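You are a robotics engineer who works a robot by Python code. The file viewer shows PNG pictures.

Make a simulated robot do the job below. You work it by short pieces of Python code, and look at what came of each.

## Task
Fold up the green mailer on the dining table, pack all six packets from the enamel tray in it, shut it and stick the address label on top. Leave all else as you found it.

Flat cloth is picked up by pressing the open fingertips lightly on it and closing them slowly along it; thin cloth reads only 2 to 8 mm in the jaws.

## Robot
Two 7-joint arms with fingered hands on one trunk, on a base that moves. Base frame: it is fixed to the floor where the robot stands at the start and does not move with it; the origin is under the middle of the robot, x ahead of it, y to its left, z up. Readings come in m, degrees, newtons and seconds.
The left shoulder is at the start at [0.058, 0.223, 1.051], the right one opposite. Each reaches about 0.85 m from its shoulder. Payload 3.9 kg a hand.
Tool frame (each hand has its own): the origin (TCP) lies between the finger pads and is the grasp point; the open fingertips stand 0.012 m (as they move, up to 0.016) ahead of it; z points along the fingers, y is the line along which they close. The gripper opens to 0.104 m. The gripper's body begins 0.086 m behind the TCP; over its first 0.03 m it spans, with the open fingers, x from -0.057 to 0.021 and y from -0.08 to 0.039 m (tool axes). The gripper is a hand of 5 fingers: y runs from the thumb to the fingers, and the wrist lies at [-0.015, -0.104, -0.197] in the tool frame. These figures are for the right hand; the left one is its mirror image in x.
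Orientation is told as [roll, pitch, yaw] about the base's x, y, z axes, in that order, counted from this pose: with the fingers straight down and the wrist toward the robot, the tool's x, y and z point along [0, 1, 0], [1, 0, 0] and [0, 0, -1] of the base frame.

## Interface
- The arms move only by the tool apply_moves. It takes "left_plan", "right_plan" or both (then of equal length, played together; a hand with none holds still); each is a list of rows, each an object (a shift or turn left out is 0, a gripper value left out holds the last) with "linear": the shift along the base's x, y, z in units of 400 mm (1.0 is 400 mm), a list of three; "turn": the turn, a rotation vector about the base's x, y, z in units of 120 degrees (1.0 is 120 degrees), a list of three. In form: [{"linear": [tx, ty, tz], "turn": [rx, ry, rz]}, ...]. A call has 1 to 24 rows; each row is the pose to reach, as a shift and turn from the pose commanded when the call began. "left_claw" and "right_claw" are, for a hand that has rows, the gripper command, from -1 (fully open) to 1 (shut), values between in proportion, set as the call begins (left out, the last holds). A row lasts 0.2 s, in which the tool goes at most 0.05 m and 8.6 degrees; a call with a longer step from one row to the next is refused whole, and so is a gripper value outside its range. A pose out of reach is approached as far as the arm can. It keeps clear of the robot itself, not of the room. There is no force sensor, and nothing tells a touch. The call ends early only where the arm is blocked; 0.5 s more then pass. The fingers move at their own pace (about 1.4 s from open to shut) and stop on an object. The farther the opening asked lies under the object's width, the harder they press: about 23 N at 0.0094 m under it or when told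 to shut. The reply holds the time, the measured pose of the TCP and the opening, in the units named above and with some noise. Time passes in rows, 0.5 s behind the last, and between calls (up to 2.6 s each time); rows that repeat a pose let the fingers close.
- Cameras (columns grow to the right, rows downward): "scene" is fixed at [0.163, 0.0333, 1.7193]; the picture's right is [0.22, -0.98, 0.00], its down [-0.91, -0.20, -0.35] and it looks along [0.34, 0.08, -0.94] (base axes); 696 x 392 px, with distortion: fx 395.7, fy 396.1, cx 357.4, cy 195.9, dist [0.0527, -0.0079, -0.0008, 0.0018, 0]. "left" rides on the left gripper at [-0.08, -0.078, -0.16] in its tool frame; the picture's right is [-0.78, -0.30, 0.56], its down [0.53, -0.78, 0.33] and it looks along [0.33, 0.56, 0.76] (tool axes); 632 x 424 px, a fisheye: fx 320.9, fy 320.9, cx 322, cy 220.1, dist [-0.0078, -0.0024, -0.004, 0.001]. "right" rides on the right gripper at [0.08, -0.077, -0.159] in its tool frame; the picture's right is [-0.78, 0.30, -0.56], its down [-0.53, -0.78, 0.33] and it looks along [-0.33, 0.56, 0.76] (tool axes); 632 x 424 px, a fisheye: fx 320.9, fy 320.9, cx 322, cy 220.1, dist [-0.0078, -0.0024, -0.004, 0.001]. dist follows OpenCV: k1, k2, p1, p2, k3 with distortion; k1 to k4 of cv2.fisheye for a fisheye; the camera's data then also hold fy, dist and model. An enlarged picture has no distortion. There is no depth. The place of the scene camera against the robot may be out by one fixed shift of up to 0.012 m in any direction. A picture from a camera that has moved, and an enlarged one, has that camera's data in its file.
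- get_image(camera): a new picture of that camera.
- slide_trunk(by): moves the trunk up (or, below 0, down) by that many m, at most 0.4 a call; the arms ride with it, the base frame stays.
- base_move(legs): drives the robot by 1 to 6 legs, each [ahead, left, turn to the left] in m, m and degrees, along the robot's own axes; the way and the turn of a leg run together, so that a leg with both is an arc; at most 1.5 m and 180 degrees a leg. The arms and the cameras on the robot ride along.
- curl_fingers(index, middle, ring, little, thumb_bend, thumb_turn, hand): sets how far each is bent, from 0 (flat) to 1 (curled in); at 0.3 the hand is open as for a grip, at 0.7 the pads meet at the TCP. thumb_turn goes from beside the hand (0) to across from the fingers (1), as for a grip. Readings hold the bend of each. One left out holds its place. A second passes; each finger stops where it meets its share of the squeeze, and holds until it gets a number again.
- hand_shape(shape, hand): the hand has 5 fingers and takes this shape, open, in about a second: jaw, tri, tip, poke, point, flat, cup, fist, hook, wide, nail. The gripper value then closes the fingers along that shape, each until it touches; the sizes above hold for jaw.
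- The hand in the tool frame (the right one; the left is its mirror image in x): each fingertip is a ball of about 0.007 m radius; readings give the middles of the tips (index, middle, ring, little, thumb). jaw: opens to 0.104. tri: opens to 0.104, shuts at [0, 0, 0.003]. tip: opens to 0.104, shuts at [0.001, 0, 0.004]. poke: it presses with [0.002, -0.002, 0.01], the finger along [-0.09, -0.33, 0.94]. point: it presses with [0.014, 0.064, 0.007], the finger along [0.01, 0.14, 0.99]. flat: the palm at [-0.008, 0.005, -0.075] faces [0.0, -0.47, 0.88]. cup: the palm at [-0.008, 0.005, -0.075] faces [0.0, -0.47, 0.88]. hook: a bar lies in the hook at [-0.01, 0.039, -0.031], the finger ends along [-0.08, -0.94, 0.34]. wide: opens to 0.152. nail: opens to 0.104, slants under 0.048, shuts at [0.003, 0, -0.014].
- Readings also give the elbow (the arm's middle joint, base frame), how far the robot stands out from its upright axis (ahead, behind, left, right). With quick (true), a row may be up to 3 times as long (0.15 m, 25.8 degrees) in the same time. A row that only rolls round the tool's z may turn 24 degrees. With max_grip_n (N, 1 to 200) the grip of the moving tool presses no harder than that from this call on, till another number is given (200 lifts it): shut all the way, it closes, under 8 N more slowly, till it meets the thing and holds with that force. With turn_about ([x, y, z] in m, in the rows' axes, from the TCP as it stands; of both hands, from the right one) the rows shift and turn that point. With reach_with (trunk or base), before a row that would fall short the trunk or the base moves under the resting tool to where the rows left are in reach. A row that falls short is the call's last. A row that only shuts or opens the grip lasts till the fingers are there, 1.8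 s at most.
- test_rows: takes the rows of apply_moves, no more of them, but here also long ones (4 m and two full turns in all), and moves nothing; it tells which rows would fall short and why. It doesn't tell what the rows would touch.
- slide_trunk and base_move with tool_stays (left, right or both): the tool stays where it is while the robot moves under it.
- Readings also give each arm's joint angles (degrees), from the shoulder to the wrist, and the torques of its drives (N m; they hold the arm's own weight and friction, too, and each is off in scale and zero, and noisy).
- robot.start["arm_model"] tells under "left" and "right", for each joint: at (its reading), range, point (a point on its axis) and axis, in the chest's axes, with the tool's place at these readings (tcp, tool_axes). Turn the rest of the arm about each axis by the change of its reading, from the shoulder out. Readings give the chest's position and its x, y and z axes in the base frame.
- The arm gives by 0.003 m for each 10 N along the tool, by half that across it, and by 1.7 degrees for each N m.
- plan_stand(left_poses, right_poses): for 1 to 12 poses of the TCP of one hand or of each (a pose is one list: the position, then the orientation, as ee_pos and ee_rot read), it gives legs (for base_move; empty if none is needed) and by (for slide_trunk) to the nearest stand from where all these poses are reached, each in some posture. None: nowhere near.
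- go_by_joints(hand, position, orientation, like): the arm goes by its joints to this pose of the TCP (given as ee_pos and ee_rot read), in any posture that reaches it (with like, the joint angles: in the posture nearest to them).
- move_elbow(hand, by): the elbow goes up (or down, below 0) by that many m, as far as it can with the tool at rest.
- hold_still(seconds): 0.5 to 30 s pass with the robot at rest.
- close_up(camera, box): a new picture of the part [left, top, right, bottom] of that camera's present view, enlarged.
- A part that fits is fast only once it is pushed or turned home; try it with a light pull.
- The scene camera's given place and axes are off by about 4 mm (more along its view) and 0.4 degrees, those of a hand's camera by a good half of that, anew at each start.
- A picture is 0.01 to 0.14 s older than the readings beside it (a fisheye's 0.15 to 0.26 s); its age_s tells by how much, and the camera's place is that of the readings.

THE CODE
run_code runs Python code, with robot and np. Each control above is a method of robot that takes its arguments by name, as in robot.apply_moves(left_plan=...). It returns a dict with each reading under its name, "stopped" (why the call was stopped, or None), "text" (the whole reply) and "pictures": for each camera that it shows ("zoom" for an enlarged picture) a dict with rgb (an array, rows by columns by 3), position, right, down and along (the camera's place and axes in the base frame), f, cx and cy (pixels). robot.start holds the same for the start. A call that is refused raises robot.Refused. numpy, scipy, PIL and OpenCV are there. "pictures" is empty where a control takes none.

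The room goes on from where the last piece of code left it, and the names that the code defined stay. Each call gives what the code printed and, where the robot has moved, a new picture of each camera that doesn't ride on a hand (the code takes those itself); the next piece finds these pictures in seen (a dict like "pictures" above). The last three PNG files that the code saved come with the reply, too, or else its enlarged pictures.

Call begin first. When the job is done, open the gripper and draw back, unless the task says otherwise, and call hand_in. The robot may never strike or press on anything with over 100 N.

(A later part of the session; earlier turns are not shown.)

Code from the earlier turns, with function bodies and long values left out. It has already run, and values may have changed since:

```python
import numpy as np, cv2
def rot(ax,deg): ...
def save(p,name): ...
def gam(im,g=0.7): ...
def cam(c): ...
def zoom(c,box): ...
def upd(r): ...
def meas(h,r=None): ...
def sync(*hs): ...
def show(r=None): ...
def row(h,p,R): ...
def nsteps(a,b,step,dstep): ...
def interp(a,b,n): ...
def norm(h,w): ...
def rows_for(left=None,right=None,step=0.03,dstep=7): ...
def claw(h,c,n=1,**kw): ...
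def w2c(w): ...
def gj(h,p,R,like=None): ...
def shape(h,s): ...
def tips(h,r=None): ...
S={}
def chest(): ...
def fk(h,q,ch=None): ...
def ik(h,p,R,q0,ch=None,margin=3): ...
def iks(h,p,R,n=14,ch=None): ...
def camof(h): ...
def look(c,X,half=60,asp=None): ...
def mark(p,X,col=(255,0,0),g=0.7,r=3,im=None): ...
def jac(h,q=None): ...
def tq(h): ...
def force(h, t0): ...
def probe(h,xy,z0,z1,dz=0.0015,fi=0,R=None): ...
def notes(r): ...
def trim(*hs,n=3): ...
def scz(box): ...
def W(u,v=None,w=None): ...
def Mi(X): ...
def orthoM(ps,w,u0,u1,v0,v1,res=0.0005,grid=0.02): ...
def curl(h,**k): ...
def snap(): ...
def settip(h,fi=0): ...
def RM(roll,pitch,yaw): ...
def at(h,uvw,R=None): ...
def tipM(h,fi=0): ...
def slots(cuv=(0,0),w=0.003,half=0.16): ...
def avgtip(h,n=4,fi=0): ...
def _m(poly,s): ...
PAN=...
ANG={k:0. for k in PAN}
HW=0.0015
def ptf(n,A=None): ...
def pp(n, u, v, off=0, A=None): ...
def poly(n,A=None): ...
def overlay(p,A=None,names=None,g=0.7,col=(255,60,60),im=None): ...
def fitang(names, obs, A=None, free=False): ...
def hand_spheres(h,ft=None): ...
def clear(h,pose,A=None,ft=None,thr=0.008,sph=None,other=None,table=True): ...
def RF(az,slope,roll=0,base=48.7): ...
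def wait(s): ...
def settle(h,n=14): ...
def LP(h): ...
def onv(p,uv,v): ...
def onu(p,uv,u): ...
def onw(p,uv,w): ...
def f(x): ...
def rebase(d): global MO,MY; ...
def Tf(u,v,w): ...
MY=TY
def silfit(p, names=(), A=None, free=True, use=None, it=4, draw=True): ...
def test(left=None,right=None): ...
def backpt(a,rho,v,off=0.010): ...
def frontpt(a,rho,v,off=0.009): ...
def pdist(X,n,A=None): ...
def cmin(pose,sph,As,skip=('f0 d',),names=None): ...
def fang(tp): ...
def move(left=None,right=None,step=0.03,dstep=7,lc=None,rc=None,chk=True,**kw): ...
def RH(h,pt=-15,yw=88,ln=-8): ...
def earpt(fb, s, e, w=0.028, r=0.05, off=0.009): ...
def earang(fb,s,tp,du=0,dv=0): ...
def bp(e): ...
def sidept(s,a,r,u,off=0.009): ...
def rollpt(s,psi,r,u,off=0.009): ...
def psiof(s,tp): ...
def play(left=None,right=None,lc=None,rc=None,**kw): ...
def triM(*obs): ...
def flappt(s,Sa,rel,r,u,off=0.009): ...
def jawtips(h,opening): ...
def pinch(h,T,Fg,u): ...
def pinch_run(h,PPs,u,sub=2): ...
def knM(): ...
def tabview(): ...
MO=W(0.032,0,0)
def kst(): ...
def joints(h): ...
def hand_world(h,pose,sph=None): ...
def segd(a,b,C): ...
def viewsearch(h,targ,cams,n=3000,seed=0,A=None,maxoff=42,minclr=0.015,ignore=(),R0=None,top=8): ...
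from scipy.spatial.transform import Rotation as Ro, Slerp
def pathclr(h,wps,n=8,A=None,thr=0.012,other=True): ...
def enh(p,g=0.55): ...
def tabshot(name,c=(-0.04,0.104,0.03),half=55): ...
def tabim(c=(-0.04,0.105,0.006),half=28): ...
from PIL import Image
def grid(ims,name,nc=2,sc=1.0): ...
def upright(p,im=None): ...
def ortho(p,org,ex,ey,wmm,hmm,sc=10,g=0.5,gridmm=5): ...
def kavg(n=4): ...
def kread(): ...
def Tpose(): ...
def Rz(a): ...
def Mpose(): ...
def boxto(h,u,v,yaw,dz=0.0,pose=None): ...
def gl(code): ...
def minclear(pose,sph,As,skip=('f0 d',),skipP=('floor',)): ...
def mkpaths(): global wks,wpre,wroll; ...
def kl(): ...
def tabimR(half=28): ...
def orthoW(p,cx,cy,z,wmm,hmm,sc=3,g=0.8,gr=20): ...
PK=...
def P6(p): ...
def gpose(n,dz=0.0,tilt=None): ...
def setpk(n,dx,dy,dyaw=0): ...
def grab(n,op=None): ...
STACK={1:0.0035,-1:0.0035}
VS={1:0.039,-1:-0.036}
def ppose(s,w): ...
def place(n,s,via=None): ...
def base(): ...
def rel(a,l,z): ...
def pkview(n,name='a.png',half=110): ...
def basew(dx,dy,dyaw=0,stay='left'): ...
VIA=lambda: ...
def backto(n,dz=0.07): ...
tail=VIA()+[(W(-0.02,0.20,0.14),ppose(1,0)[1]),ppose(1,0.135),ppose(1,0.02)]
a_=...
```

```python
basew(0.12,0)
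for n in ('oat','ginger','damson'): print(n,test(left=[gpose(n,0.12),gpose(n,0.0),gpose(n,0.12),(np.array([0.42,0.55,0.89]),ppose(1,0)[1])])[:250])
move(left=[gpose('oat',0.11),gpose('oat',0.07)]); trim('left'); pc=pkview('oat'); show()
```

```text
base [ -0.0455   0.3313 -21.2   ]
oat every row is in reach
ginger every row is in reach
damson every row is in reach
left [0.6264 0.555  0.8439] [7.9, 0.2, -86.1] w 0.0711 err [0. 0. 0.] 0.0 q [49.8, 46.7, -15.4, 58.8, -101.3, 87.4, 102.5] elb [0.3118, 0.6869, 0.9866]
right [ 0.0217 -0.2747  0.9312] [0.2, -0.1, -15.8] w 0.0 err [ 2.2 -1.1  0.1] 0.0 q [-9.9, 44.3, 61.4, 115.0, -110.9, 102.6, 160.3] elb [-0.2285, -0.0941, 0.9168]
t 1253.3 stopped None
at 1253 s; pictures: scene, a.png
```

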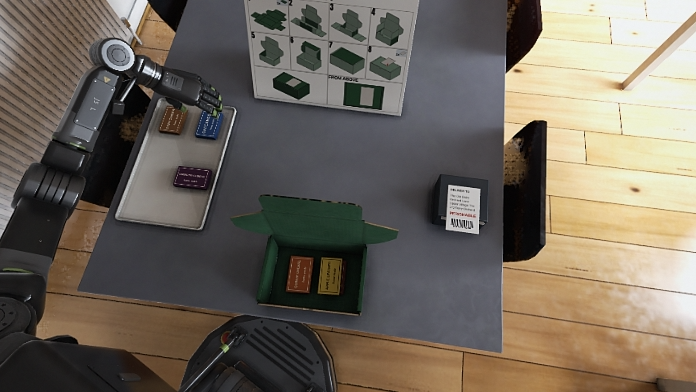

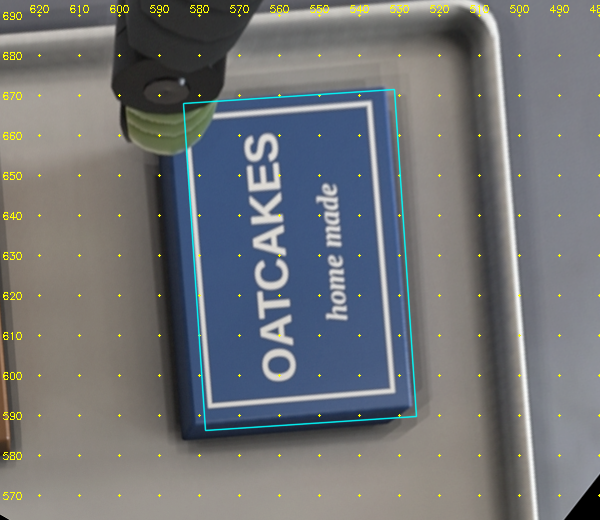

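```python
setpk('oat',1.2,2.5)
grab('oat',0.064)
save(look('left',S['left'][0],100),'a.png')
assert S['r']['left_width']>0.044
HOLD=lambda: (np.array([0.42,0.55,0.89]),ppose(1,0)[1])
move(left=[gpose('oat',0.11),HOLD()])
basew(-0.12,0)
place('oat',1,VIA())
save(enh(cam('left'),0.7),'b.png')
move(left=[(W(-0.02,0.20,0.14),ppose(1,0)[1])]+VIA()+[HOLD()])
basew(0.12,0)
move(left=[gpose('ginger',0.11),gpose('ginger',0.07)]); trim('left'); pc=pkview('ginger','c.png')
```

```text
down [ 0.3 -0.2  0.6] [-1.2  0.5 -1.2] 0.0652
shut 0.0474 [0.52, 0.52, 0.54, 0.57, 0.5, 1.0]
lifted 0.0471
base [ -0.1646   0.3338 -20.9   ]
width 0.0477
down [-0.5 -2.8  2.5] [ 0.3  1.3 -4. ]
open 0.0607
base [ -0.0439   0.3314 -20.5   ]
at 1297 s; pictures: scene, a.png, b.png, c.png
```

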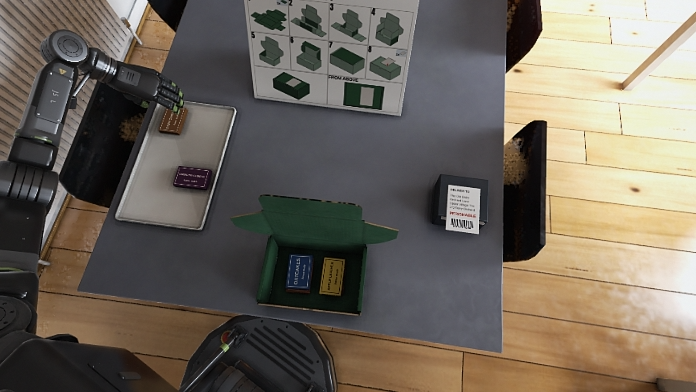

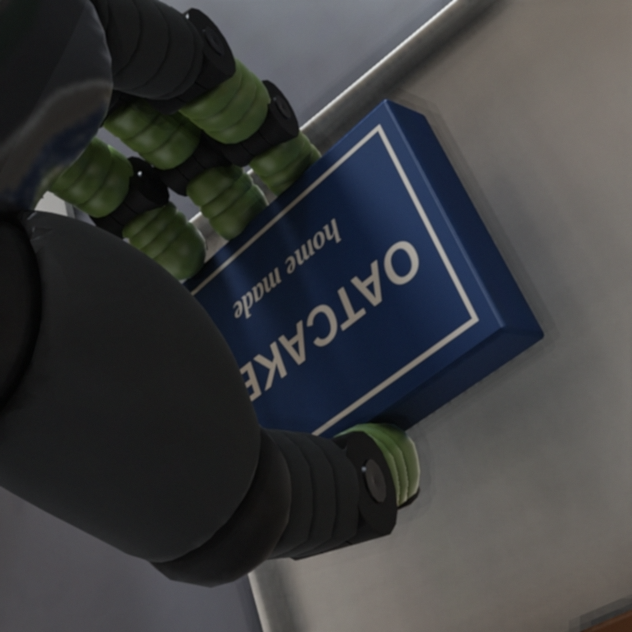

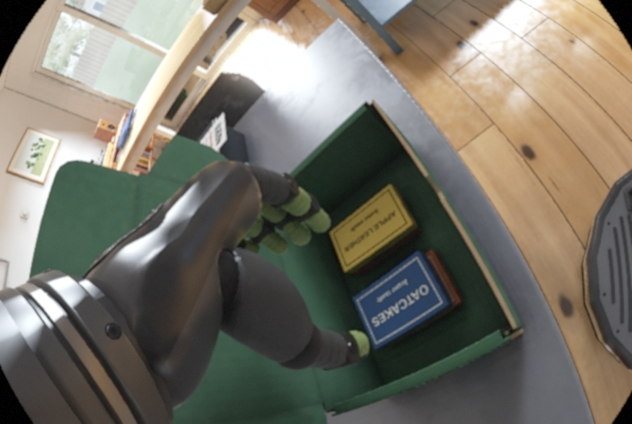

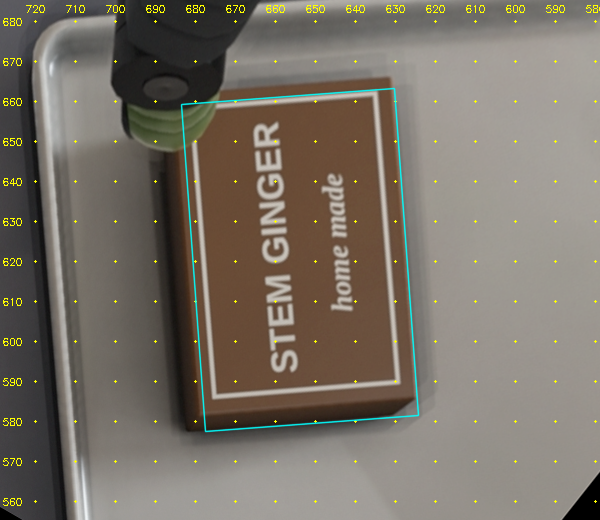

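```python
setpk('ginger',3.7,1.3)
grab('ginger',0.066)
save(look('left',S['left'][0],100),'a.png')
assert S['r']['left_width']>0.044
move(left=[gpose('ginger',0.11),HOLD()])
basew(-0.12,0)
VS[-1]=-0.039; STACK[-1]+=0.001; STACK[1]+=0.002
place('ginger',-1,VIA())
save(enh(cam('left'),0.7),'b.png')
move(left=[(W(-0.02,0.20,0.14),ppose(1,0)[1])]+VIA()+[HOLD()])
basew(0.12,0)
move(left=[gpose('damson',0.11),gpose('damson',0.07)]); trim('left'); pc=pkview('damson','c.png'); show()
```

```text
down [-0.6  0.5  0.8] [ 0.7 -0.8 -2.9] 0.0652
shut 0.0506 [0.51, 0.51, 0.52, 0.44, 0.5, 1.0]
lifted 0.0504
base [ -0.1697   0.334  -21.    ]
width 0.0491
down [-0.   0.5  2. ] [ 0.5 -1.2 -4. ]
open 0.0611
base [ -0.047    0.3309 -20.8   ]
left [0.4716 0.544  0.848 ] [8.1, 0.0, -174.7] w 0.0714 err [0. 0. 0.] 0.0 q [71.4, 59.9, -71.8, 76.1, -70.0, 108.8, 42.4] elb [0.3173, 0.7278, 1.0724]
right [ 0.0263 -0.2724  0.9307] [0.2, -0.2, -15.6] w 0.0 err [ 1.2 -1.6  0.6] 0.0 q [-10.0, 44.2, 61.3, 114.9, -111.1, 102.4, 160.2] elb [-0.2226, -0.0955, 0.9161]
t 1341.0 stopped None
at 1341 s; pictures: scene, a.png, b.png, c.png
```

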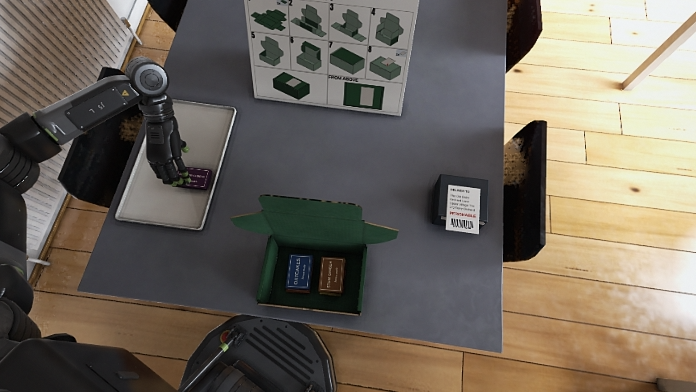

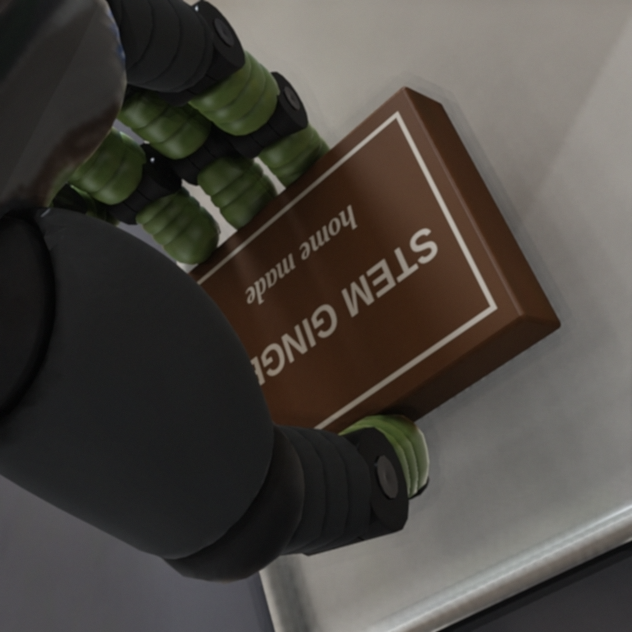

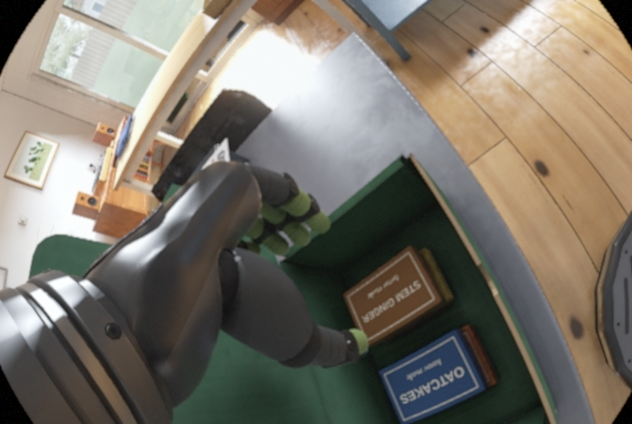

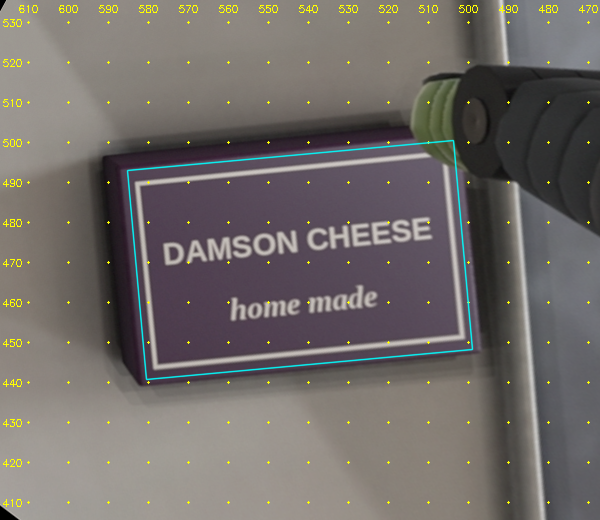

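```python
grab('damson',0.068)
save(look('left',S['left'][0],100),'a.png')
assert S['r']['left_width']>0.044
move(left=[gpose('damson',0.10),(np.array([0.45,0.55,0.885]),rot('z',-45)@ppose(1,0)[1]),HOLD()])
basew(-0.12,0)
VS[1]=0.042
place('damson',1,VIA())
save(enh(cam('left'),0.7),'b.png')
move(left=[(W(-0.03,0.20,0.15),ppose(1,0)[1]),(np.array([0.25,0.48,0.92]),ppose(1,0)[1])])
Zs=scz([200,170,450,330]); Image.fromarray(ortho(Zs,(0,0,45),(0,-1,0),(1,0,0),320,220,3,0.7,20)).save('c.png')
```

```text
down [1.9 1.  0. ] [-0.2  1.1 -2.6] 0.0694
shut 0.0518 [0.51, 0.51, 0.52, 0.66, 0.48, 1.0]
lifted 0.0471
base [ -0.1648   0.3348 -20.7   ]
width 0.0468
down [ 2.2 -0.2 -0.4] [-1.7  2.6 -0.8]
open 0.0599
at 1375 s; pictures: scene, a.png, b.png, c.png
```

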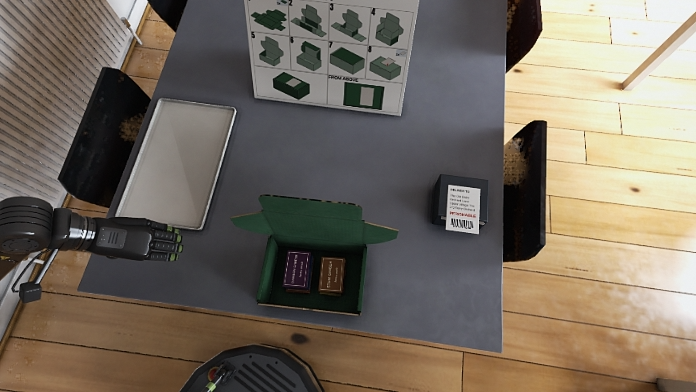

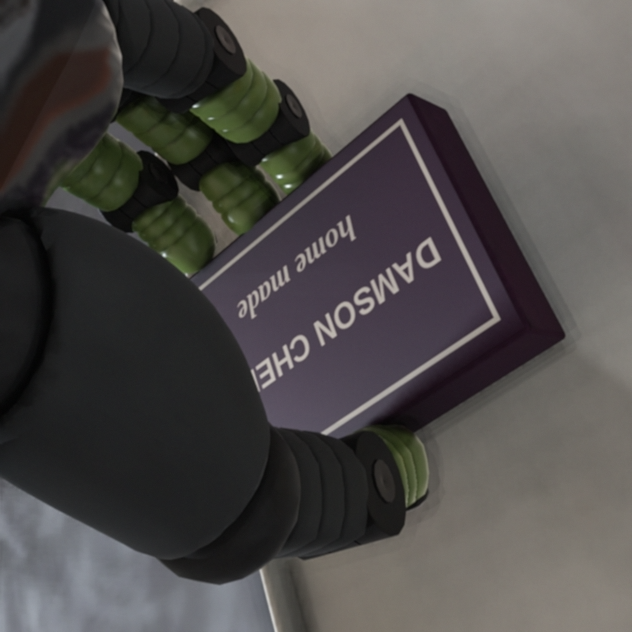

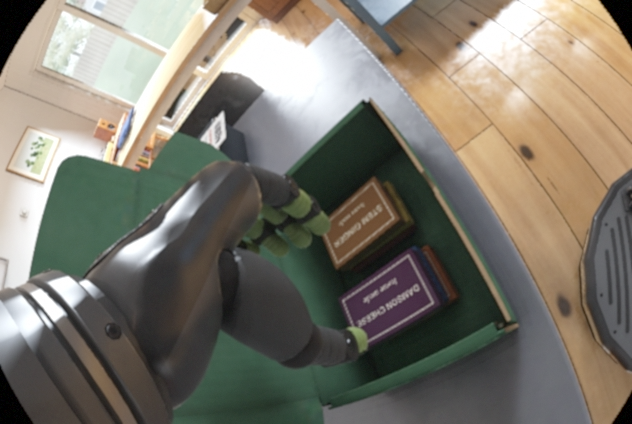

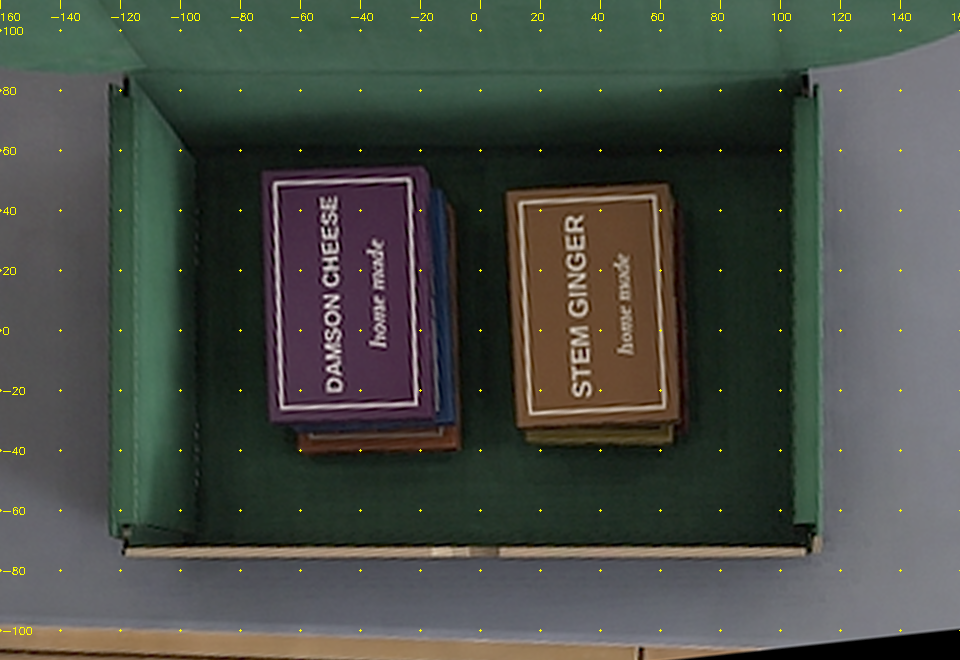

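```python
b=base(); S['r']=robot.base_move(legs=[[0,0,float(MY-b[2])]]); sync('left','right')
b=base(); basew(-0.235-b[0],0.10-b[1],0,stay=None); trim('left','right'); show()
print(MY, MO)
LP('left'); shape('right','poke'); settle('right')
Zs=scz([200,170,450,330])
Image.fromarray(overlay(Zs,ANG,['F','B','lid','tuck','dL','dR','SL','SR'])).save('a.png'); print(ANG)
```

```text
base [-0.2352  0.1035  6.3   ]
left [0.0665 0.4208 0.9197] [8.1, 0.0, -56.3] w 0.0701 err [ 0.  0. -0.] 0.0 q [4.6, 56.3, 15.0, 133.2, -96.3, 86.8, 151.4] elb [-0.2368, 0.6014, 0.9601]
right [ 0.1024 -0.4057  0.9309] [0.3, -0.2, 11.5] w 0.0 err [0.1 0.  0. ] 0.0 q [-10.0, 44.2, 61.3, 114.9, -111.1, 102.5, 160.2] elb [-0.2006, -0.3617, 0.9152]
t 1380.1 stopped None
6.3500000000000005 [0.2896 0.162  0.759 ]
left [0.0, 0.93, 0.95, 0.96, 1.0, 1.0] [-0.0123  0.0955 -0.0252]
right [0.71, 0.93, 0.95, 0.96, 1.0, 1.0] [0.0027 0.0007 0.0025]
{'floor': 0.0, 'F': 84, 'B': 85, 'lid': -2, 'tuck': 12, 'eFL': 90, 'eBL': 90, 'dL': 17, 'SL': 90, 'spL': 82, 'IL': 98, 'eFR': 90, 'eBR': 90, 'dR': 0, 'SR': 90, 'spR': 88, 'IR': 92}
at 1393 s; pictures: scene, a.png
```

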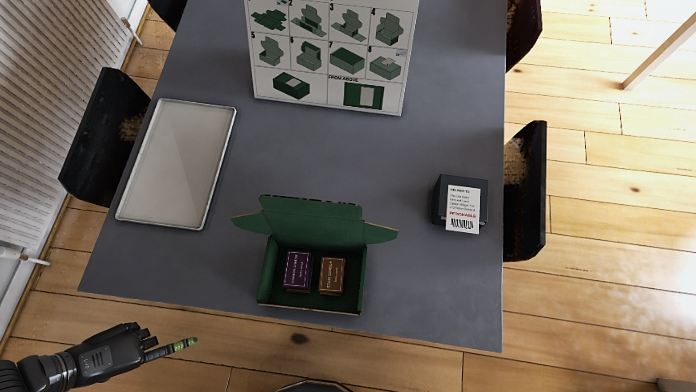

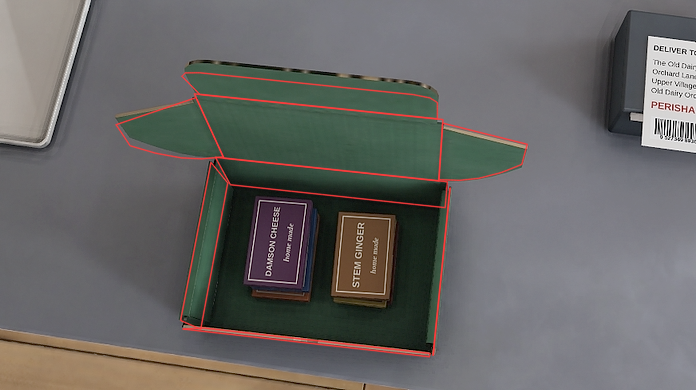

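```python
ANG.update(tuck=4,dL=12,lid=-2.5)
print(pp('dL',231,160,0,ANG),pp('dL',231,160,-9,ANG),pp('lid',151,0,0,ANG),pp('lid',289,0,0,ANG),pp('tuck',363,0,0,ANG),HW)
```

```text
[0.0758 0.1587 0.1626] [0.0845 0.1606 0.1615] [0.0775 0.     0.0817] [0.0955 0.     0.2185] [0.1    0.     0.2924] 0.0015
at 1393 s; pictures: none, as the robot has not moved
```

```python
def dustpt(s,th,r,along=80,off=9.5):
    n='dL' if s>0 else 'dR'
    return pp(n,151+along,s*(101+r),-off,dict(ANG,**{n:th}))+np.array([0,0,0.002])
DK=[(-8,60,-92),(12,60,-92),(30,60,-88),(50,58,-82),(70,54,-76),(90,52,-68),(110,52,-60),(125,52,-55),(138,52,-50)]
def dustpath(h):
    s=1 if h=='left' else -1
    return [at(h,dustpt(s,th,r),RF(s*az,10)) for th,r,az in DK]
wd_=dustpath('left')
sphR=hand_spheres('right'); out=[]
CL=[hand_world('left',wp) for wp in wd_]
for yw in [90,70,50,30]:
  for pt in [-15,-5]:
    for ln in [-10,-3]:
        pose=at('right',(0.008,-0.038,0.048),RH('right',pt,yw,ln))
        C,r_,nm=sphR; Xw=pose[0]+C@pose[1].T; X=Mi(Xw)
        m1=min((pdist(X,n,dict(ANG,B=90,lid=10))-r_).min() for n in PAN)
        m2=min((pdist(X,'dL',dict(ANG,dL=a))-r_).min() for a in (90,120,140))
        m3=min((np.linalg.norm(Xw[:,None]-c[None],axis=2)-r_[:,None]-rr[None]).min() for c,rr in CL)
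        out.append((round(min(m1,m2,m3),4),yw,pt,ln,round(m1,3),round(m2,3),round(m3,3),pose))
out.sort(key=lambda x:-x[0])
for o in out[:6]: print(o[:-1],test(right=[(o[-1][0]+np.array([0,0,0.1]),o[-1][1]),o[-1]])[:90])
for (th,r_,az),wp in zip(DK,wd_): print(th,np.round(dustpt(1,th,r_)*1000),clear('left',wp,A=dict(ANG,dL=max(th,12)),thr=0.015))
pre=[at('left',(-0.02,0.27,0.2),RF(-80,10)),at('left',(0.105,0.22,0.17),RF(-92,10))]
print(test(left=pre+wd_))
```

```text
(np.float64(0.0138), 30, -5, -10, np.float64(0.014), np.float64(0.065), np.float64(0.084)) right hand would fall short: row 1, 2 (row 1: joint 5, 7 at its end (1 is at the shoulder)
(np.float64(0.0123), 30, -15, -3, np.float64(0.012), np.float64(0.074), np.float64(0.093)) right hand would fall short: row 1 (row 1: joint 5, 7 at its end (1 is at the shoulder); s
(np.float64(0.0099), 50, -15, -10, np.float64(0.01), np.float64(0.078), np.float64(0.1)) every row is in reach
(np.float64(0.0052), 50, -5, -10, np.float64(0.005), np.float64(0.064), np.float64(0.083)) every row is in reach
(np.float64(0.0044), 50, -15, -3, np.float64(0.004), np.float64(0.076), np.float64(0.094)) every row is in reach
(np.float64(0.0039), 70, -15, -10, np.float64(0.004), np.float64(0.073), np.float64(0.096)) every row is in reach
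-8 [106. 159. 161.] 
12 [ 85. 162. 163.] dL/f0 d:0 dL/f0 m:7
30 [ 66. 158. 166.] dL/f0 d:0 dL/f0 m:10
50 [ 50. 146. 168.] dL/f0 d:0 dL/f0 m:13
70 [ 41. 128. 169.] dL/f0 d:0
90 [ 36. 110. 170.] dL/f0 d:0
110 [ 36.  92. 170.] dL/f0 d:1
125 [ 40.  79. 169.] dL/f0 d:1
138 [ 46.  69. 168.] dL/f0 d:1
left hand would fall short: row 2, 3, 4, 5 (row 2: the arm is stretched; short by 0.094 m and 7.0 degrees; another posture of the arm reaches the last pose; with reach_with the robot looks for a place from which the rows are in reach)
at 1393 s; pictures: scene
```

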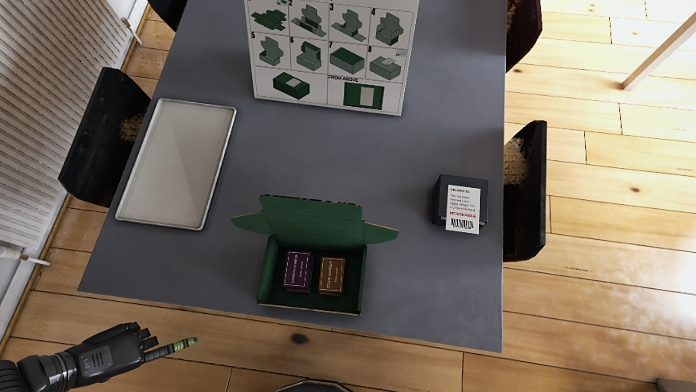

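```python
basew(0.08,0.09,0,stay=None); trim('left','right')
RHr=RH('right',-15,50,-10)
wr=[at('right',(-0.06,-0.14,0.17),RHr),at('right',(0.0,-0.038,0.13),RHr),at('right',(0.0,-0.038,0.06),RHr)]
print(clear('right',at('right',(0.0,-0.038,0.047),RHr),A=dict(ANG,B=90,lid=10),thr=0.02))
print(test(right=wr)); print(test(left=pre+wd_)); show()
```

```text
base [-0.1548  0.1913  6.3   ]
F/th p:4 F/th m:8 IR/th p:12 IR/th m:16 eFR/th p:17 SR/th p:18
every row is in reach
every row is in reach
left [0.1449 0.5097 0.9202] [8.1, 0.0, -56.3] w 0.0853 err [0. 0. 0.] 0.0 q [4.6, 56.3, 15.0, 133.2, -96.3, 86.8, 151.4] elb [-0.1582, 0.6915, 0.9589]
right [ 0.1827 -0.3176  0.9315] [0.3, -0.2, 11.5] w 0.0 err [ 0.1  0.  -0. ] 0.0 q [-10.0, 44.2, 61.3, 114.9, -111.1, 102.5, 160.2] elb [-0.1183, -0.2701, 0.9172]
t 1396.0 stopped None
at 1396 s; pictures: scene
```

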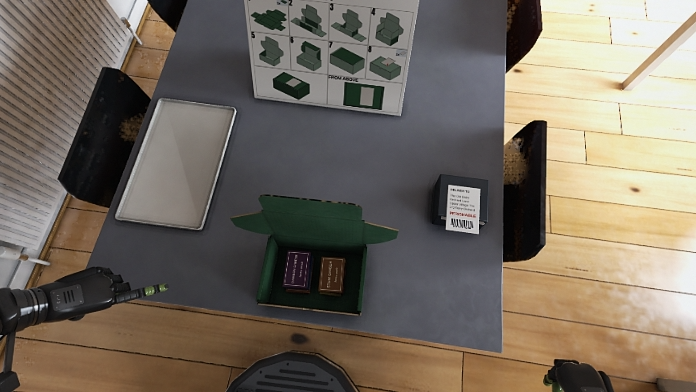

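```python
wr=[at('right',(-0.06,-0.14,0.17),RHr),at('right',(0.008,-0.036,0.13),RHr),at('right',(0.008,-0.036,0.06),RHr)]
move(right=wr,left=pre); trim('right','left')
t0=tq('right')
for w in [0.050,0.044,0.038]:
    move(right=[at('right',(0.008,-0.036,w),RHr)],step=0.004); print(w,tipM('right',0),np.round(force('right',t0),1))
move(left=wd_[:1],step=0.012); print(tipM('left',0))
Zs=scz([190,170,420,330]); save(Zs,'a.png'); save(enh(cam('right'),0.7),'b.png')
```

```text
0.05 [  7.5 -36.9  51. ] [-0.8  0.5 -1.7]
0.044 [  7.  -34.6  50.5] [-4.  -2.2 -8.2]
0.038 [  6.1 -36.9  49. ] [-10.1  -5.4 -13.6]
[106.6 159.2 158.9]
at 1408 s; pictures: scene, a.png, b.png
```

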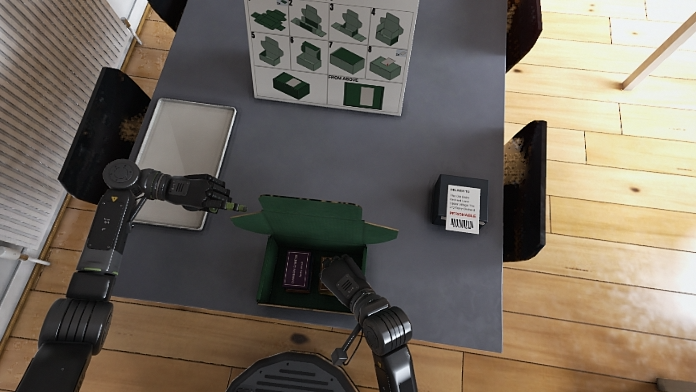

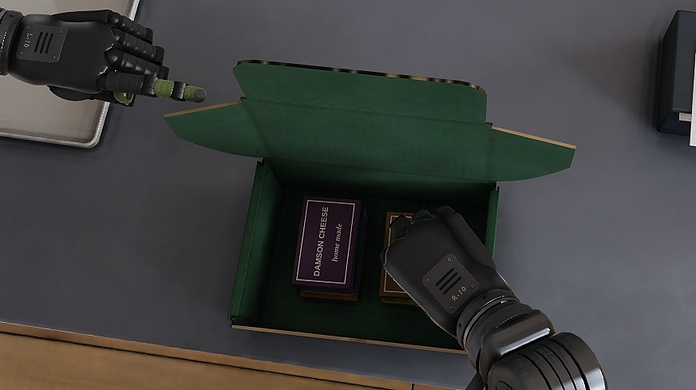

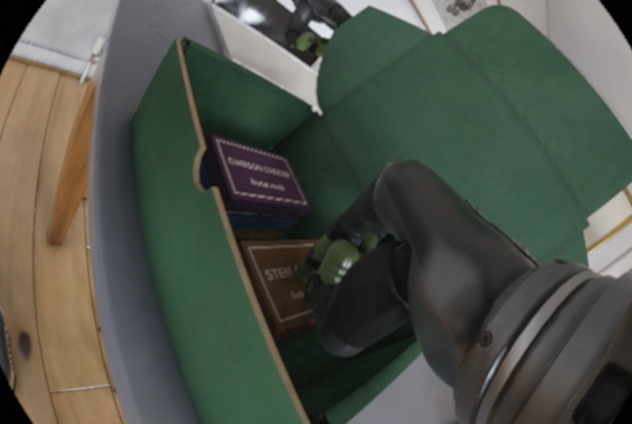

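```python
move(left=wd_[1:4],step=0.008,dstep=3); print(tipM('left',0),np.round(dustpt(1,50,58)*1000))
Za=scz([190,170,420,330]); pa=cam('right')
move(left=wd_[4:6],step=0.008,dstep=3); print(tipM('left',0),np.round(dustpt(1,90,52)*1000),tipM('right',0))
Zb=scz([190,170,420,330]); pb=cam('right')
grid([overlay(Za,dict(ANG,dL=50),['F','lid','dL','SL']),overlay(Zb,dict(ANG,dL=90),['F','lid','dL','SL'])],'a.png',1)
save(enh(look('right',W(0.05,0.10,0.12),110),0.7),'b.png')
```

```text
[ 46.  146.  171.2] [ 50. 146. 168.]
[ 41.5 114.1 166.2] [ 36. 110. 170.] [  9.2 -35.4  49.9]
at 1413 s; pictures: scene, a.png, b.png
```

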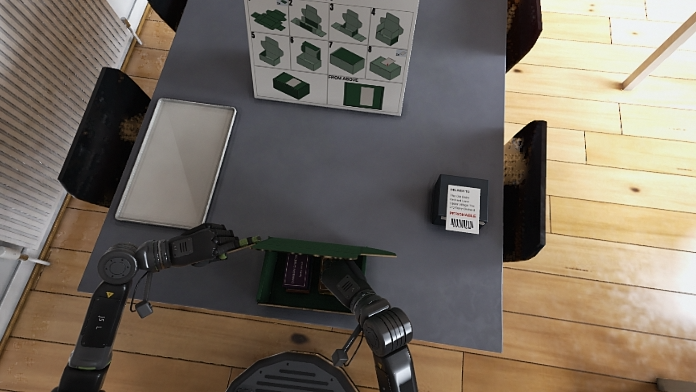

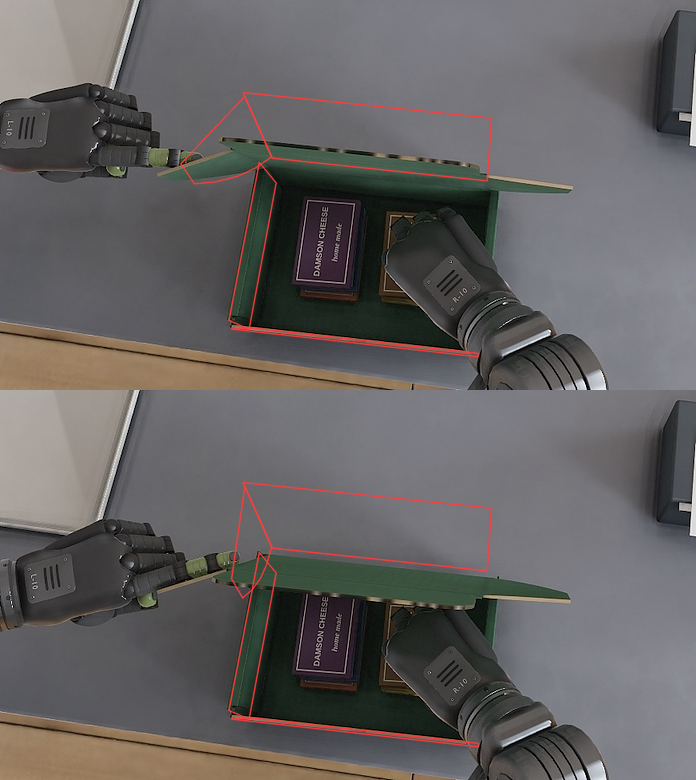

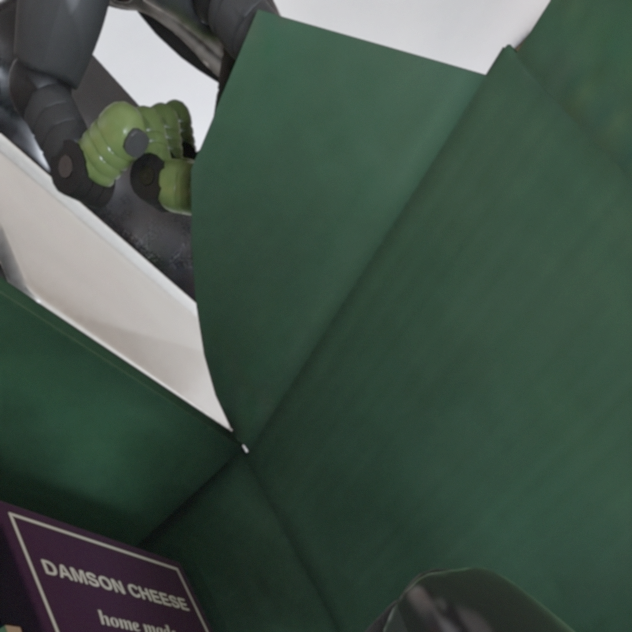

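```python
move(left=wd_[:5][::-1],step=0.012,dstep=4)
Za=scz([190,170,420,330]); pa=cam('right')
grid([overlay(Za,dict(ANG,lid=5,dL=15),['F','lid','dL','dR','tuck']),overlay(pa,dict(ANG,lid=5,dL=15),['F','lid','dL','dR','tuck'])],'a.png',1)
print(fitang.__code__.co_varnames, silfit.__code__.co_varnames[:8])
```

```text
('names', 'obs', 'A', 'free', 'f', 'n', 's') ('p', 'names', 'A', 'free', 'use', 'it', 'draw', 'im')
at 1417 s; pictures: scene, a.png
```

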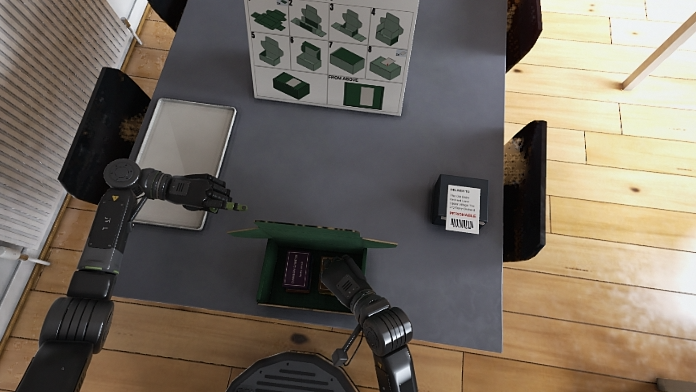

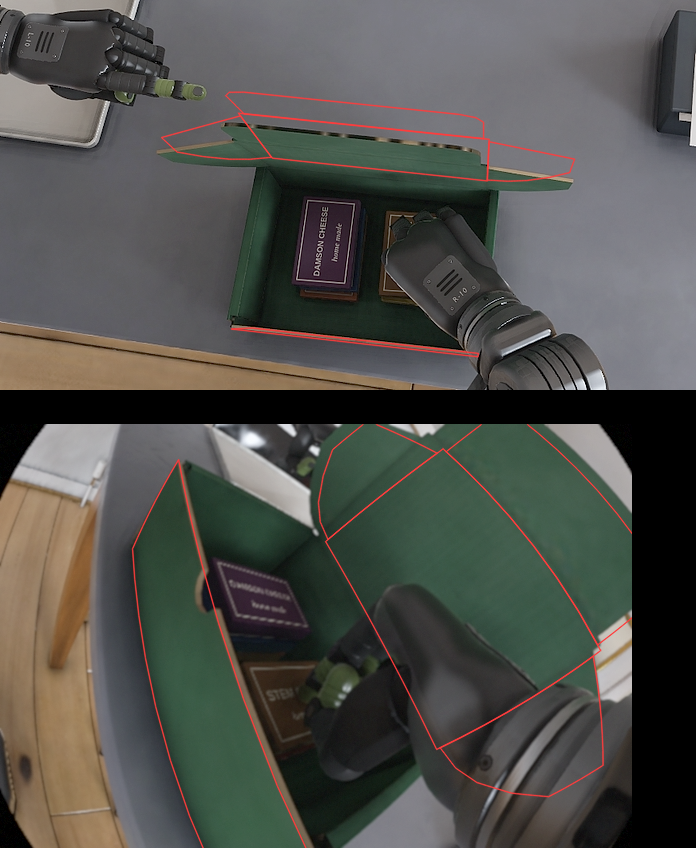

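```python
ANG.update(lid=-1,dL=15,dR=0,tuck=4)
DK=[(-5,60,-92),(12,60,-92),(30,60,-88),(50,59,-82),(70,57,-76),(90,55,-68),(110,54,-60),(125,54,-55),(138,54,-50)]
def dustpath(h,along=68):
    s=1 if h=='left' else -1
    return [at(h,dustpt(s,th,r,along),RF(s*az,10)) for th,r,az in DK]
def propsearch(h,top,A,CL,vs,yws=(90,80,70,60,50,35,20)):
    s=1 if h=='left' else -1; o='dR' if h=='left' else 'dL'
    C,r_,nm=hand_spheres(h); out=[]
    for yw in yws:
      for pt in [-12,-5,3,10]:
        for ln in [-5,0,5,10]:
          for v in vs:
            R_=RH(h,pt,yw,ln); u=0.0
            for it in range(3):
                pose=at(h,(u,v,top),R_); X=Mi(pose[0]+C@pose[1].T)
                o0=pp('lid',151,0,1.5,A); n_=(pp('lid',151,0,11.5,A)-o0)/0.01
                dl=(X-o0)@n_-r_; ok=(X[:,2]>0.09)&(X[:,2]<0.21)&(np.abs(X[:,1])<0.1); i=np.where(ok,dl,9).argmin(); u+=dl[i]
            if not -0.02<u<0.036: continue
            pose=at(h,(u,v,top),R_); Xw=pose[0]+C@pose[1].T; X=Mi(Xw)
            m1=min(((pdist(X,n,A)-r_).min(),n) for n in PAN if n not in('lid',))
            m2=min((pdist(X,o,dict(A,**{o:a}))-r_).min() for a in (90,120,140))
            m3=min((np.linalg.norm(Xw[:,None]-c[None],axis=2)-r_[:,None]-rr[None]).min() for c,rr in CL)
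            out.append((round(min(m1[0],m2,m3),4),yw,pt,ln,round(u,4),v,nm[i],round(X[i,2],3),m1[1],round(m2,3),round(m3,3)))
    out.sort(key=lambda x:-(min(x[0],0.012)+0.1*x[7]))
    return out
wd_=dustpath('left'); CL=[hand_world('left',wp) for wp in wd_]
out=propsearch('right',0.05,ANG,CL,[-0.025,-0.032])
for o in out[:14]: print(o,test(right=[at('right',(o[4]-0.02,o[5],0.07),RH('right',o[2],o[1],o[3])),at('right',(o[4],o[5],0.04),RH('right',o[2],o[1],o[3]))])[:20])
```

```text
(np.float64(0.0162), 80, -5, -5, np.float64(0.0284), -0.025, 'palm', np.float64(0.152), 'B', np.float64(0.041), np.float64(0.056)) every row is in reac
(np.float64(0.0162), 80, -5, -5, np.float64(0.0284), -0.032, 'palm', np.float64(0.152), 'B', np.float64(0.048), np.float64(0.063)) every row is in reac
(np.float64(0.0155), 80, -12, 0, np.float64(0.0215), -0.025, 'palm', np.float64(0.149), 'B', np.float64(0.05), np.float64(0.067)) every row is in reac
(np.float64(0.0155), 80, -12, 0, np.float64(0.0215), -0.032, 'palm', np.float64(0.149), 'B', np.float64(0.057), np.float64(0.074)) every row is in reac
(np.float64(0.0149), 80, 3, -5, np.float64(0.0255), -0.025, 'palm', np.float64(0.149), 'B', np.float64(0.027), np.float64(0.043)) every row is in reac
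(np.float64(0.0149), 80, 3, -5, np.float64(0.0255), -0.032, 'palm', np.float64(0.149), 'B', np.float64(0.034), np.float64(0.05)) every row is in reac
(np.float64(0.0163), 70, -12, 0, np.float64(0.0231), -0.025, 'palm', np.float64(0.149), 'B', np.float64(0.052), np.float64(0.067)) every row is in reac
(np.float64(0.0163), 70, -12, 0, np.float64(0.0231), -0.032, 'palm', np.float64(0.149), 'B', np.float64(0.058), np.float64(0.073)) every row is in reac
(np.float64(0.014), 70, 3, -5, np.float64(0.0228), -0.025, 'palm', np.float64(0.149), 'B', np.float64(0.029), np.float64(0.044)) every row is in reac
(np.float64(0.014), 70, 3, -5, np.float64(0.0228), -0.032, 'palm', np.float64(0.149), 'B', np.float64(0.035), np.float64(0.051)) every row is in reac
(np.float64(0.0165), 80, -5, 0, np.float64(0.0193), -0.025, 'palm', np.float64(0.148), 'B', np.float64(0.041), np.float64(0.056)) every row is in reac
(np.float64(0.0165), 80, -5, 0, np.float64(0.0193), -0.032, 'palm', np.float64(0.148), 'B', np.float64(0.048), np.float64(0.063)) every row is in reac
(np.float64(0.0163), 70, -5, 0, np.float64(0.0188), -0.025, 'palm', np.float64(0.148), 'B', np.float64(0.041), np.float64(0.056)) every row is in reac
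(np.float64(0.0163), 70, -5, 0, np.float64(0.0188), -0.032, 'palm', np.float64(0.148), 'B', np.float64(0.048), np.float64(0.063)) every row is in reac
at 1417 s; pictures: scene
```

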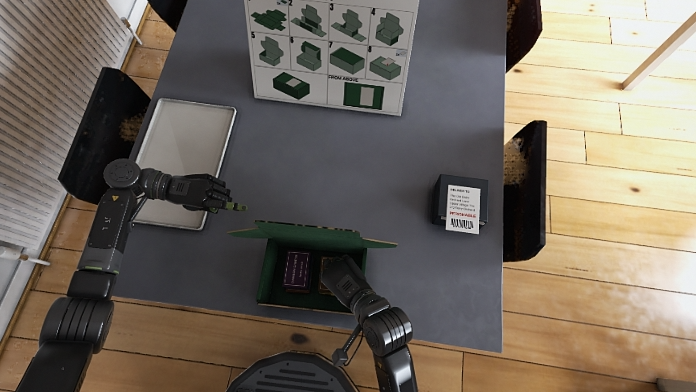

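```python
RH2=RH('right',-5,78,6)
print(clear('right',at('right',(0.010,-0.035,0.05),RH2),thr=0.02,other=wd_[-1]))
path=[at('right',(0.008+0.002*s_,-0.036,0.039),Slerp([0,1],Ro.from_matrix([RHr,RH2]))(s_).as_matrix()) for s_ in (0.33,0.66,1.0)]
move(right=path,step=0.01,dstep=2.5); print(tipM('right',0))
Za=scz([190,170,420,330]); pa=cam('right')
grid([overlay(Za,ANG,['F','lid','dL','dR','tuck']),overlay(pa,ANG,['F','lid','dL','dR','tuck'])],'a.png',1)
```

```text
lid/palm:-1 lid/f3 p:5 lid/f3 m:6 lid/f3 d:14 dR/wrist:16 B/f3 p:17 B/f3 m:17 B/f3 d:17 lid/wrist:18 lid/f2 p:19 dR/palm:19 lid/f2 m:20
[ 13.1 -33.   49.1]
at 1420 s; pictures: scene, a.png
```

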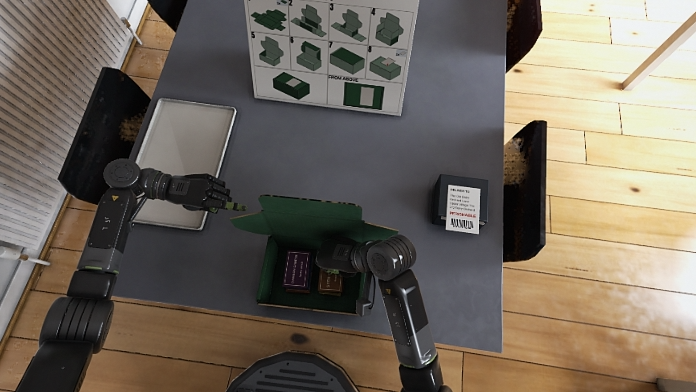

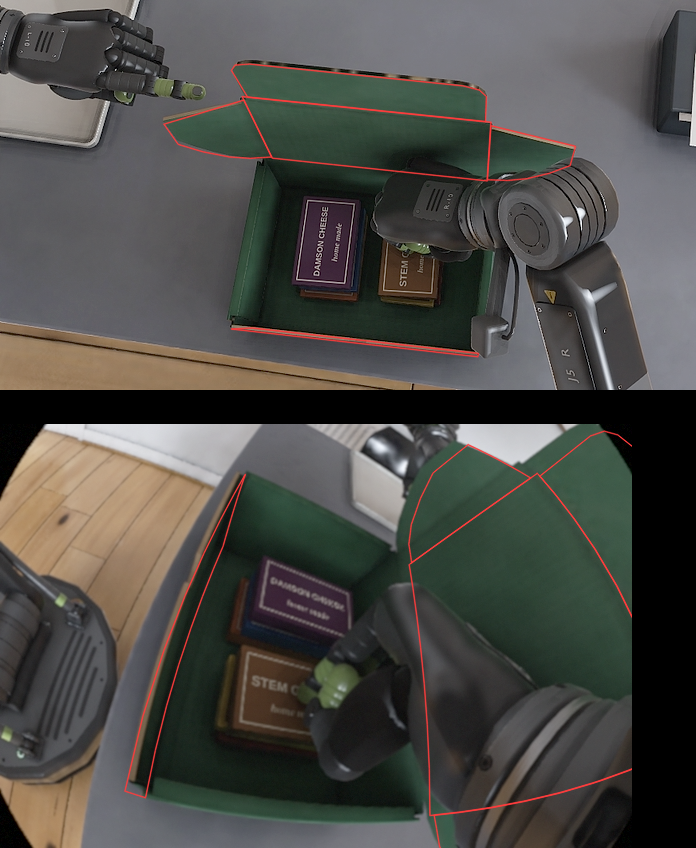

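```python
wd_=dustpath('left')
move(left=wd_[:4],step=0.008,dstep=3); print(tipM('left',0),np.round(dustpt(1,50,59,68)*1000))
Za=scz([190,170,420,330])
move(left=wd_[4:6],step=0.008,dstep=3); print(tipM('left',0),np.round(dustpt(1,90,55,68)*1000),tipM('right',0))
Zb=scz([190,170,420,330])
grid([overlay(Za,dict(ANG,dL=50),['F','lid','dL','SL']),overlay(Zb,dict(ANG,dL=90),['F','lid','dL','SL'])],'a.png',1)
save(enh(look('right',W(0.05,0.10,0.12),110),0.7),'b.png')
```

```text
[ 48.5 149.7 164. ] [ 46. 146. 155.]
[ 24.4 109.7 158.5] [ 30. 110. 157.] [ 12.5 -33.5  49.3]
at 1426 s; pictures: scene, a.png, b.png
```

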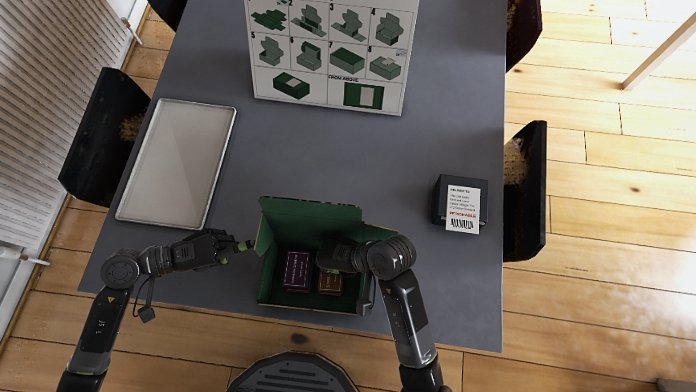

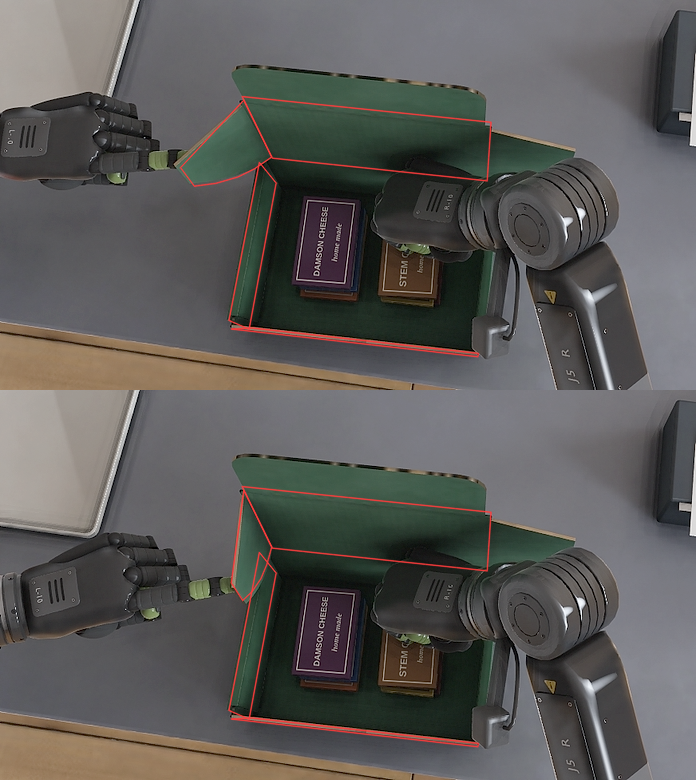

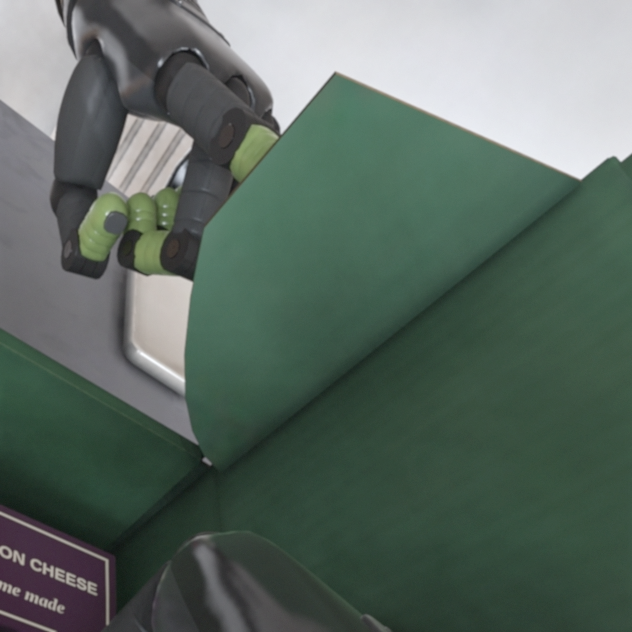

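```python
def dwp(h,th,r,az): 
    s=1 if h=='left' else -1
    return at(h,dustpt(s,th,r,68),RF(s*az,10))
move(left=[dwp('left',100,51,-64),dwp('left',118,49,-57)],step=0.006,dstep=3); print(tipM('left',0),np.round(dustpt(1,118,49,68)*1000))
Za=scz([190,170,420,330])
move(left=[dwp('left',135,47,-50)],step=0.006,dstep=3); print(tipM('left',0),np.round(dustpt(1,135,47,68)*1000),tipM('right',0))
Zb=scz([190,170,420,330])
grid([overlay(Za,dict(ANG,dL=118),['F','lid','dL','SL']),overlay(Zb,dict(ANG,dL=135),['F','lid','dL','SL'])],'a.png',1)
```

```text
[ 39.5  87.3 162. ] [ 37.  86. 156.]
[ 45.7  74.6 162.5] [ 45.  74. 155.] [ 13.3 -34.5  50.7]
at 1429 s; pictures: scene, a.png
```

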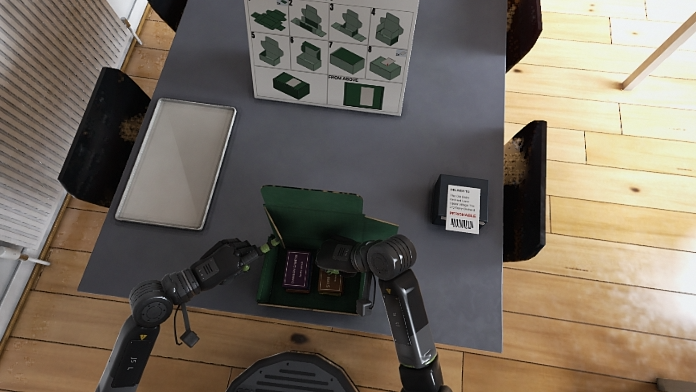

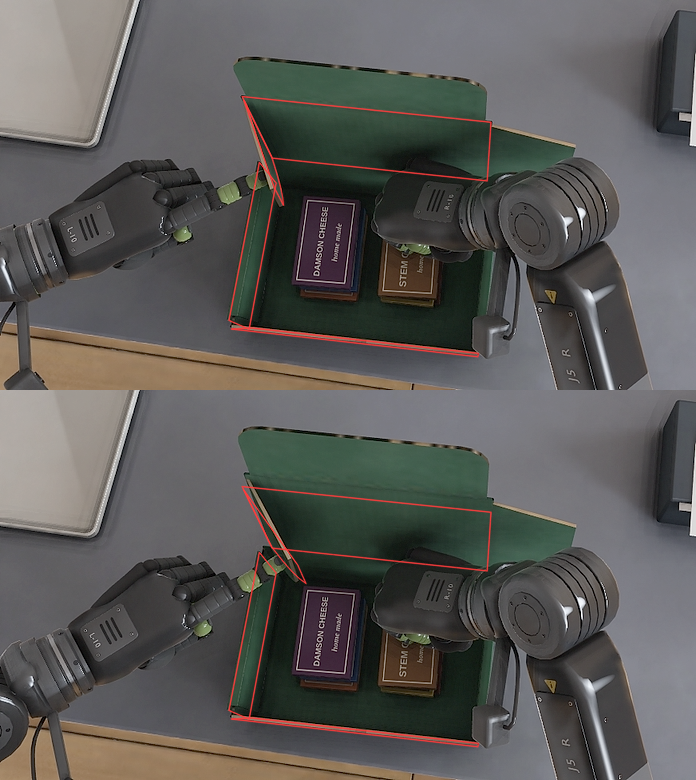

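```python
move(left=[at('left',(0.048,0.064,0.155),RF(-50,10))],step=0.004); print(tipM('left',0))
Za=scz([190,170,420,330])
move(left=[dwp('left',135,47,-50),dwp('left',118,51,-57),dwp('left',100,54,-64),dwp('left',85,56,-68),dwp('left',70,58,-72)],step=0.005,dstep=3)
Zb=scz([190,170,420,330])
grid([overlay(Za,dict(ANG,dL=135,lid=-10),['F','lid','dL','SL']),overlay(Zb,dict(ANG,dL=92),['F','lid','dL','SL'])],'a.png',1)
```

```text
[ 51.2  69.4 152.6]
at 1435 s; pictures: scene, a.png
```

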